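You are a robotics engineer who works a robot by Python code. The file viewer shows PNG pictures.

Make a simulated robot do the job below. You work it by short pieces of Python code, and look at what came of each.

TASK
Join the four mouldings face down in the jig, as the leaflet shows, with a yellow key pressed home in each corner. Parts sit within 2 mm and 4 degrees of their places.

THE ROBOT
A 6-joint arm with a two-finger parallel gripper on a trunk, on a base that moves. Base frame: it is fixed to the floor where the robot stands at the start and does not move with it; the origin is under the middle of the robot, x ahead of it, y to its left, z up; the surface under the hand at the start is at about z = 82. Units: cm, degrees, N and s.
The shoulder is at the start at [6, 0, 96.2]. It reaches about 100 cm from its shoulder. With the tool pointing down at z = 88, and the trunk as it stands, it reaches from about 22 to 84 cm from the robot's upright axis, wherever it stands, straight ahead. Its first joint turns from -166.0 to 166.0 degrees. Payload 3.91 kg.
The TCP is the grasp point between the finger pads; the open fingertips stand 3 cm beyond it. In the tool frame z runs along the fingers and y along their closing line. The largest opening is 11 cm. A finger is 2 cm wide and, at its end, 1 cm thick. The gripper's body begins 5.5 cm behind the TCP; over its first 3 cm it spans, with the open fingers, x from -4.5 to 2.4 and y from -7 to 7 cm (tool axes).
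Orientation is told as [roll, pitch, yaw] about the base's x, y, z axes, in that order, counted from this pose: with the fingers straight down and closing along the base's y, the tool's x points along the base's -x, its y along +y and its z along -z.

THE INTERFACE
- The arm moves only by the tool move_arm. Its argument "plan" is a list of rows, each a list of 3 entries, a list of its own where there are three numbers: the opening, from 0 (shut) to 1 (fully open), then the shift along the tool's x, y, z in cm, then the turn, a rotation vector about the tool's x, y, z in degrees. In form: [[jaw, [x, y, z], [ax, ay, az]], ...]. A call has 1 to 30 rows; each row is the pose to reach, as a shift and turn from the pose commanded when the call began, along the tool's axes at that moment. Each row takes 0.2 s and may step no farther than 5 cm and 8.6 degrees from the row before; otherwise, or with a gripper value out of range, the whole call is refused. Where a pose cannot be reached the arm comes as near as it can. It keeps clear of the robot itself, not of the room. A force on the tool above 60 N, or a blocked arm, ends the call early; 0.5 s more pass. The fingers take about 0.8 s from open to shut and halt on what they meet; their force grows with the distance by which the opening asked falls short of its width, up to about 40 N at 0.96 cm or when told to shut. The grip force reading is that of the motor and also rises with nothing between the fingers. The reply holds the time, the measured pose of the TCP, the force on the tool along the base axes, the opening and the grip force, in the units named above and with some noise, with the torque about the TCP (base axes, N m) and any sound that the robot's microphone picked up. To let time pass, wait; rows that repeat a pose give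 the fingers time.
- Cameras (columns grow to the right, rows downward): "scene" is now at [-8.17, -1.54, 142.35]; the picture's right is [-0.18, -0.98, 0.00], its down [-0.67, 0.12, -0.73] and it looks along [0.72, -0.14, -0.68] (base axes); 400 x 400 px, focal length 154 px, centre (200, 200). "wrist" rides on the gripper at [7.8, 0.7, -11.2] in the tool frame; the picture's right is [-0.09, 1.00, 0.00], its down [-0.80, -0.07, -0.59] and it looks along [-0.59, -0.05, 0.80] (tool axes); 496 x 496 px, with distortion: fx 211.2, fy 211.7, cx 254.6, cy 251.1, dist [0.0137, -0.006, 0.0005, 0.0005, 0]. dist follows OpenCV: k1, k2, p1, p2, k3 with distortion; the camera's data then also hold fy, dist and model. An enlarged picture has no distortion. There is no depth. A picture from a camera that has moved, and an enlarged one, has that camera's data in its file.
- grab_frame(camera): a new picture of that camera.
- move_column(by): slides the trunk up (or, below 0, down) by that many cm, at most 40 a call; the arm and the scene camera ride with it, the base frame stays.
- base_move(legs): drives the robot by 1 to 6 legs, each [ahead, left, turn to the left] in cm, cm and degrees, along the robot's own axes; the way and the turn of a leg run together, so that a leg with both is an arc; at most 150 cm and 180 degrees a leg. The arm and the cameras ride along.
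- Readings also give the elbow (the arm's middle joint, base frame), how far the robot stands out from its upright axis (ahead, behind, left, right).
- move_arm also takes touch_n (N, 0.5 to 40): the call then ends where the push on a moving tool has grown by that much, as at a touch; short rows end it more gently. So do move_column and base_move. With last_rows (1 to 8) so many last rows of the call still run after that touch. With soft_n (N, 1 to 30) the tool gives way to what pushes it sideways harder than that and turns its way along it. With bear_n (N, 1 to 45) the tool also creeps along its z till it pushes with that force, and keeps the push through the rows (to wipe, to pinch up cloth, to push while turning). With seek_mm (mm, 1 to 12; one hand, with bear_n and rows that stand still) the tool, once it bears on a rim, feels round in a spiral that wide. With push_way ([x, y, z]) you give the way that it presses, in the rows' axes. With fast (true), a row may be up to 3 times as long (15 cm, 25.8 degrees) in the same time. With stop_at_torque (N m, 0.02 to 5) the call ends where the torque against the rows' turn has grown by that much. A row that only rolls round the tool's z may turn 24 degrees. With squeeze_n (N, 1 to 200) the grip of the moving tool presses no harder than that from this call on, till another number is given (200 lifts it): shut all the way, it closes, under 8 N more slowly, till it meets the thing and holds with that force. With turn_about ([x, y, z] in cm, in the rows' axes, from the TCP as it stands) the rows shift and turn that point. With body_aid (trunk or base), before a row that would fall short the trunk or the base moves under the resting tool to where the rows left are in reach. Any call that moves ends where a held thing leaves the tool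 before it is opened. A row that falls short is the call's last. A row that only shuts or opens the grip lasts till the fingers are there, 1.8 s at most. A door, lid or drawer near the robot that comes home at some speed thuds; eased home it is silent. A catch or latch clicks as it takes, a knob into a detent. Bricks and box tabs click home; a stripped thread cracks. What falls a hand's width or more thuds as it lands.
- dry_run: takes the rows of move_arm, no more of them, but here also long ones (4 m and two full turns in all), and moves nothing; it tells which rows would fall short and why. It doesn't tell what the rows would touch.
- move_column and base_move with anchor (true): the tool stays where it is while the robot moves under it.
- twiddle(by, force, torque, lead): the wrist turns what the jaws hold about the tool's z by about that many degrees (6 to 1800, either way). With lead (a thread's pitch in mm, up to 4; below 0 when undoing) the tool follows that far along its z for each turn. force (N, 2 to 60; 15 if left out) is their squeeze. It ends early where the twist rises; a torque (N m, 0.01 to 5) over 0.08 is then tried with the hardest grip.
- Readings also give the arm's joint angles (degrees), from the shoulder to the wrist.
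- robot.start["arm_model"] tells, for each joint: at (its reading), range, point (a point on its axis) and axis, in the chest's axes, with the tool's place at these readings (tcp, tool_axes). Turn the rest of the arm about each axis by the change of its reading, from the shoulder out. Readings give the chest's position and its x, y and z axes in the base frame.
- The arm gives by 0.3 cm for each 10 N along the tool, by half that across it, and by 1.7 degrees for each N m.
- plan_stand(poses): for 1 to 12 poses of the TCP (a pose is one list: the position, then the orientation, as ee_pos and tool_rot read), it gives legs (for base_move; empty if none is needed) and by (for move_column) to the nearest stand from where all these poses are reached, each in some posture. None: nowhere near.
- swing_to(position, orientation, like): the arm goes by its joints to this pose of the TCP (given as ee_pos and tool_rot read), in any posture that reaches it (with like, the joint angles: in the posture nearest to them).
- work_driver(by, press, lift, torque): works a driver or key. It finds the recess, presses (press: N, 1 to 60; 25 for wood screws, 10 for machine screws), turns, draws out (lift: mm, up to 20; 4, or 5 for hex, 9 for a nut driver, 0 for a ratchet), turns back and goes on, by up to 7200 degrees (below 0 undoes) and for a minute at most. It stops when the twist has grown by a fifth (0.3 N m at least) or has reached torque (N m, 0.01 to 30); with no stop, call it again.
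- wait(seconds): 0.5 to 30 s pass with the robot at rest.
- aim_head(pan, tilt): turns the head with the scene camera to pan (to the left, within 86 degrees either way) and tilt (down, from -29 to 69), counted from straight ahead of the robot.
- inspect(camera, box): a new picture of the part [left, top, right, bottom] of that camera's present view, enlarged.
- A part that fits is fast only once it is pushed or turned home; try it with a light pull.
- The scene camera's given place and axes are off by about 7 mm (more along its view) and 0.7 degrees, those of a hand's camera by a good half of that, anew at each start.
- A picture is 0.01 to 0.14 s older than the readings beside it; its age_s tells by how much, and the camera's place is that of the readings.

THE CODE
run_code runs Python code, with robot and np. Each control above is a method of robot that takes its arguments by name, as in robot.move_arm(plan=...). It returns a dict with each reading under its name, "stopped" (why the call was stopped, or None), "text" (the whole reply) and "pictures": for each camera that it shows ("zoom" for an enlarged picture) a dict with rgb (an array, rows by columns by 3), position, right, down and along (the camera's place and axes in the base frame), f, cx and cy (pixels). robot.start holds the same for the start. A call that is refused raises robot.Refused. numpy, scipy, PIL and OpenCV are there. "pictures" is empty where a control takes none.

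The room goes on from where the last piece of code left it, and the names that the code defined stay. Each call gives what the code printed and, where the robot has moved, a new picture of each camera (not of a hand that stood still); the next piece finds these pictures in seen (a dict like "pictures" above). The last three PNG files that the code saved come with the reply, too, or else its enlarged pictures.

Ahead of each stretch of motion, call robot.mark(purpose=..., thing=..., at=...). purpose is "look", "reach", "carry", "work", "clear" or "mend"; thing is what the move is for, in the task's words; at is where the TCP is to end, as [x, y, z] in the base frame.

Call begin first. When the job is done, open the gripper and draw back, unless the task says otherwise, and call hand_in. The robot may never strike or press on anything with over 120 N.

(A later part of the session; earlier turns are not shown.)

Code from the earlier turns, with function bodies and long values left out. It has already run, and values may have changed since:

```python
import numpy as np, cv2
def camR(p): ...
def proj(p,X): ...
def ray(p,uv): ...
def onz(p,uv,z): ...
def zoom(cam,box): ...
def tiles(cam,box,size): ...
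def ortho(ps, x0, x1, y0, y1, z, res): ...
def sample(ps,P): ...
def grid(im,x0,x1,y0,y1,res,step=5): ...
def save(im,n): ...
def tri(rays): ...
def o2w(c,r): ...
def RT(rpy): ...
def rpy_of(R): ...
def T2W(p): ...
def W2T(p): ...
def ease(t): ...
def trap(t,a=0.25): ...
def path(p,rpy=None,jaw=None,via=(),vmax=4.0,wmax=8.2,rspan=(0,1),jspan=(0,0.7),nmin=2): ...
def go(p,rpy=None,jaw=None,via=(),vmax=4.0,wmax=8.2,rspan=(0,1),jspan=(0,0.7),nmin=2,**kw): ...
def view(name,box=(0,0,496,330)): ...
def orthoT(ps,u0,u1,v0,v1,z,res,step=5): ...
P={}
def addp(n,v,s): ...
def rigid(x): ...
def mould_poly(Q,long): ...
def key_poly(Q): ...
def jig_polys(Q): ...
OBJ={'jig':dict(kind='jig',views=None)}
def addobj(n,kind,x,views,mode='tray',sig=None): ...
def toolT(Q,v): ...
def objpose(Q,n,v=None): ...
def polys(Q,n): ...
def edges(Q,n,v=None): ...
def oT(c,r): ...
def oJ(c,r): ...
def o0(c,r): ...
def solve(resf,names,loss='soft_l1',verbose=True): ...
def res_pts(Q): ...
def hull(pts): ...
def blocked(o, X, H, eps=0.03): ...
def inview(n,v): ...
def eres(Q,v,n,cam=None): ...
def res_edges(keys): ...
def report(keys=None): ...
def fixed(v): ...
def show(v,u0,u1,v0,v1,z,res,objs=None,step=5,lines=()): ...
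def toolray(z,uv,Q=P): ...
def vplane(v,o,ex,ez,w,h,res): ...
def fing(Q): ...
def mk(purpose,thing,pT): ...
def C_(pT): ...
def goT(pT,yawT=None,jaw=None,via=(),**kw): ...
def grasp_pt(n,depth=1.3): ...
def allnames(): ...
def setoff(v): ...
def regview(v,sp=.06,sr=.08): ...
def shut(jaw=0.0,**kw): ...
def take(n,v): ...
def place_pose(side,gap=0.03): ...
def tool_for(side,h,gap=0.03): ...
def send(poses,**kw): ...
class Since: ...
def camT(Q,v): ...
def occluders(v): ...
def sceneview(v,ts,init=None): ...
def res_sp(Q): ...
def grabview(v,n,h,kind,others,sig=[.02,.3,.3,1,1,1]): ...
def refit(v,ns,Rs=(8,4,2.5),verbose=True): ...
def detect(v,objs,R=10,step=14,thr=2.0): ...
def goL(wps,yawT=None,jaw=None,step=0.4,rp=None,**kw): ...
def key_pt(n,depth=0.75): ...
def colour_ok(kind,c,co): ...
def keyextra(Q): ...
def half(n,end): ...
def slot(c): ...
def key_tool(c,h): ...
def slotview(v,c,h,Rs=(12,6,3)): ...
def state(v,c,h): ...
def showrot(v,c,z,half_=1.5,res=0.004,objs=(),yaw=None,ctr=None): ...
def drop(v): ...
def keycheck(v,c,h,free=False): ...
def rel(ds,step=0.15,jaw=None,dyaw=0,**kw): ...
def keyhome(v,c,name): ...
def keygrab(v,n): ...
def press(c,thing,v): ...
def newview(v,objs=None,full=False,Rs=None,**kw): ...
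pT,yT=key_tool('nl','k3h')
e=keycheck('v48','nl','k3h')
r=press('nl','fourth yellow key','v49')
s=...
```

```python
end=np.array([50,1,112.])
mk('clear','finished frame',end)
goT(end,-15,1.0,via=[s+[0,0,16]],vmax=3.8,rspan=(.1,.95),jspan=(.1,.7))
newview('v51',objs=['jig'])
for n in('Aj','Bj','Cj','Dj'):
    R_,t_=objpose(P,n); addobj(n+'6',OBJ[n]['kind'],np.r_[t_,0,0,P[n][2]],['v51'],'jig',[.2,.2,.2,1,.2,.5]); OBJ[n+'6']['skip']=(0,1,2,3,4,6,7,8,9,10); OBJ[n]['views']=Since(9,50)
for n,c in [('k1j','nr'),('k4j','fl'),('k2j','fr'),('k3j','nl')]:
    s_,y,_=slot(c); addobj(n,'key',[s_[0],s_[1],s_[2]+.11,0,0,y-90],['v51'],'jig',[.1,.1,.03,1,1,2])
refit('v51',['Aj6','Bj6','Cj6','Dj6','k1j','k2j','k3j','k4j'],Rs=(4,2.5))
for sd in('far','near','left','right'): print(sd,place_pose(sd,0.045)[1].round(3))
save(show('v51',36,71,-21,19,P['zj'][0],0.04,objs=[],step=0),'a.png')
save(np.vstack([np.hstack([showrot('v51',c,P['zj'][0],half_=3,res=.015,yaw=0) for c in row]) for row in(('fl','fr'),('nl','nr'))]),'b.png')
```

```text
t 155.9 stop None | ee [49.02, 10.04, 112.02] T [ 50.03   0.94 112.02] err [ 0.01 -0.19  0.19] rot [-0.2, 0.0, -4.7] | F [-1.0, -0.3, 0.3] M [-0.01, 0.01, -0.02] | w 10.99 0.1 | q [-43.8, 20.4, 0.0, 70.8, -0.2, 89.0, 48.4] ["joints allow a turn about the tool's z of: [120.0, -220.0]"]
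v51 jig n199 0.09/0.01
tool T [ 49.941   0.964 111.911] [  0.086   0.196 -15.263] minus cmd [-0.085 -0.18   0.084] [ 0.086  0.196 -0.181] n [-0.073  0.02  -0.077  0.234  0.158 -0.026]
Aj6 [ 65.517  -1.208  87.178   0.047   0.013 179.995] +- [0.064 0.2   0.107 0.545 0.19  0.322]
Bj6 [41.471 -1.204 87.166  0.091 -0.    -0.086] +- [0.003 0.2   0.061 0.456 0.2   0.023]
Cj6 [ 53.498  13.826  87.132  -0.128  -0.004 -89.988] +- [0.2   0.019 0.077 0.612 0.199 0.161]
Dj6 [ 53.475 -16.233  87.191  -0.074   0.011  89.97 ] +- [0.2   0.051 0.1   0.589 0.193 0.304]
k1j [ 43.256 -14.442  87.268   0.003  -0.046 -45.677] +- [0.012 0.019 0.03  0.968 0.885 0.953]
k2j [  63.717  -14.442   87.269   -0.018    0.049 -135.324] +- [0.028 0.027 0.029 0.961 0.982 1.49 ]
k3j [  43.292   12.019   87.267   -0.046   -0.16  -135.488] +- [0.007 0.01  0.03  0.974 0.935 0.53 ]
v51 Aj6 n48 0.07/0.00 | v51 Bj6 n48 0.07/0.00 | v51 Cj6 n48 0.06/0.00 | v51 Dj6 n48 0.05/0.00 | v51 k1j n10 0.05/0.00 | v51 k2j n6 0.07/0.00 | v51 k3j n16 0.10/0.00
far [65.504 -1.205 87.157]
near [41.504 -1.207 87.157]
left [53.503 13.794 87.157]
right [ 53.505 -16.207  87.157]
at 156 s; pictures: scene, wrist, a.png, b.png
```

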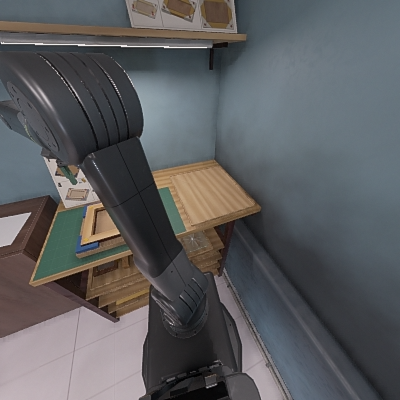

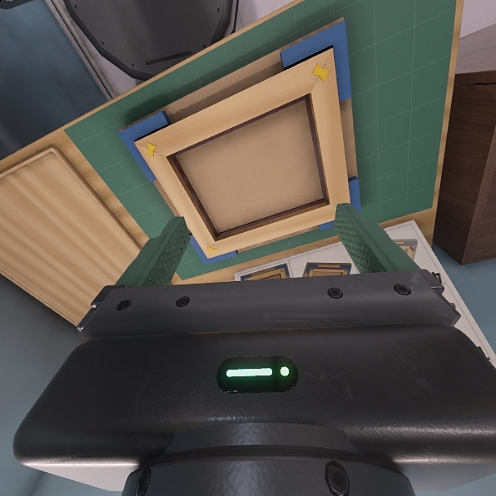

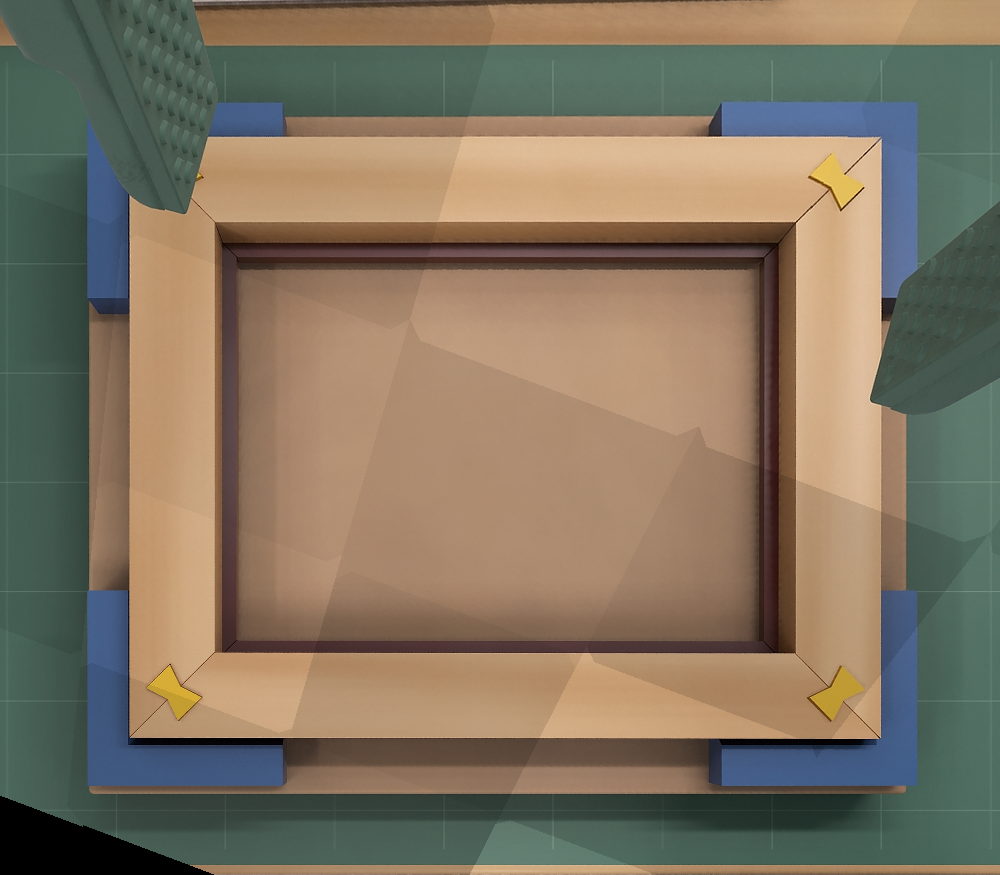

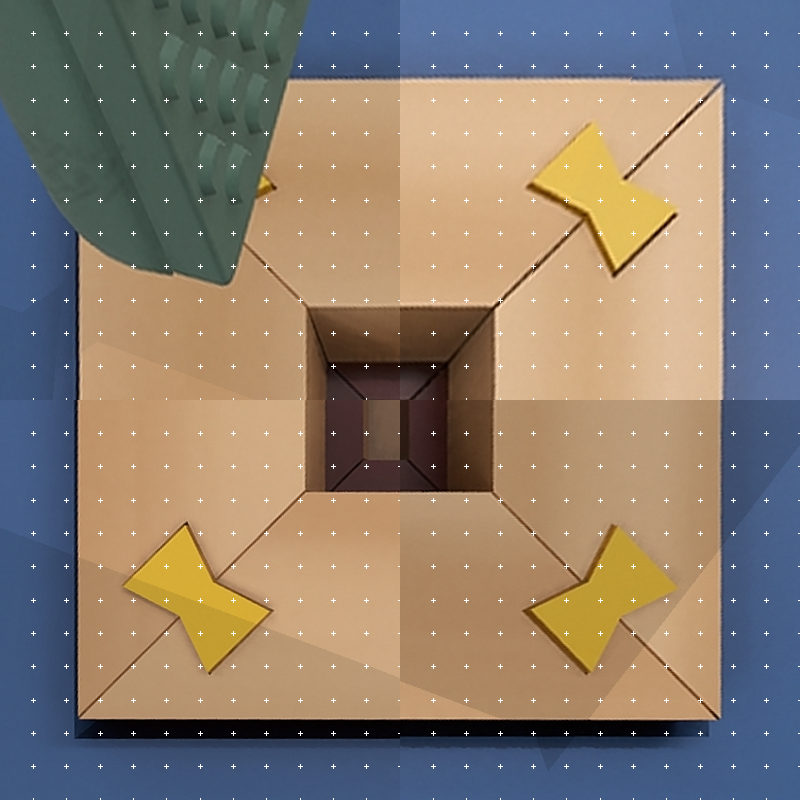

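Request:
hand_in()

```text
Handed in.
```

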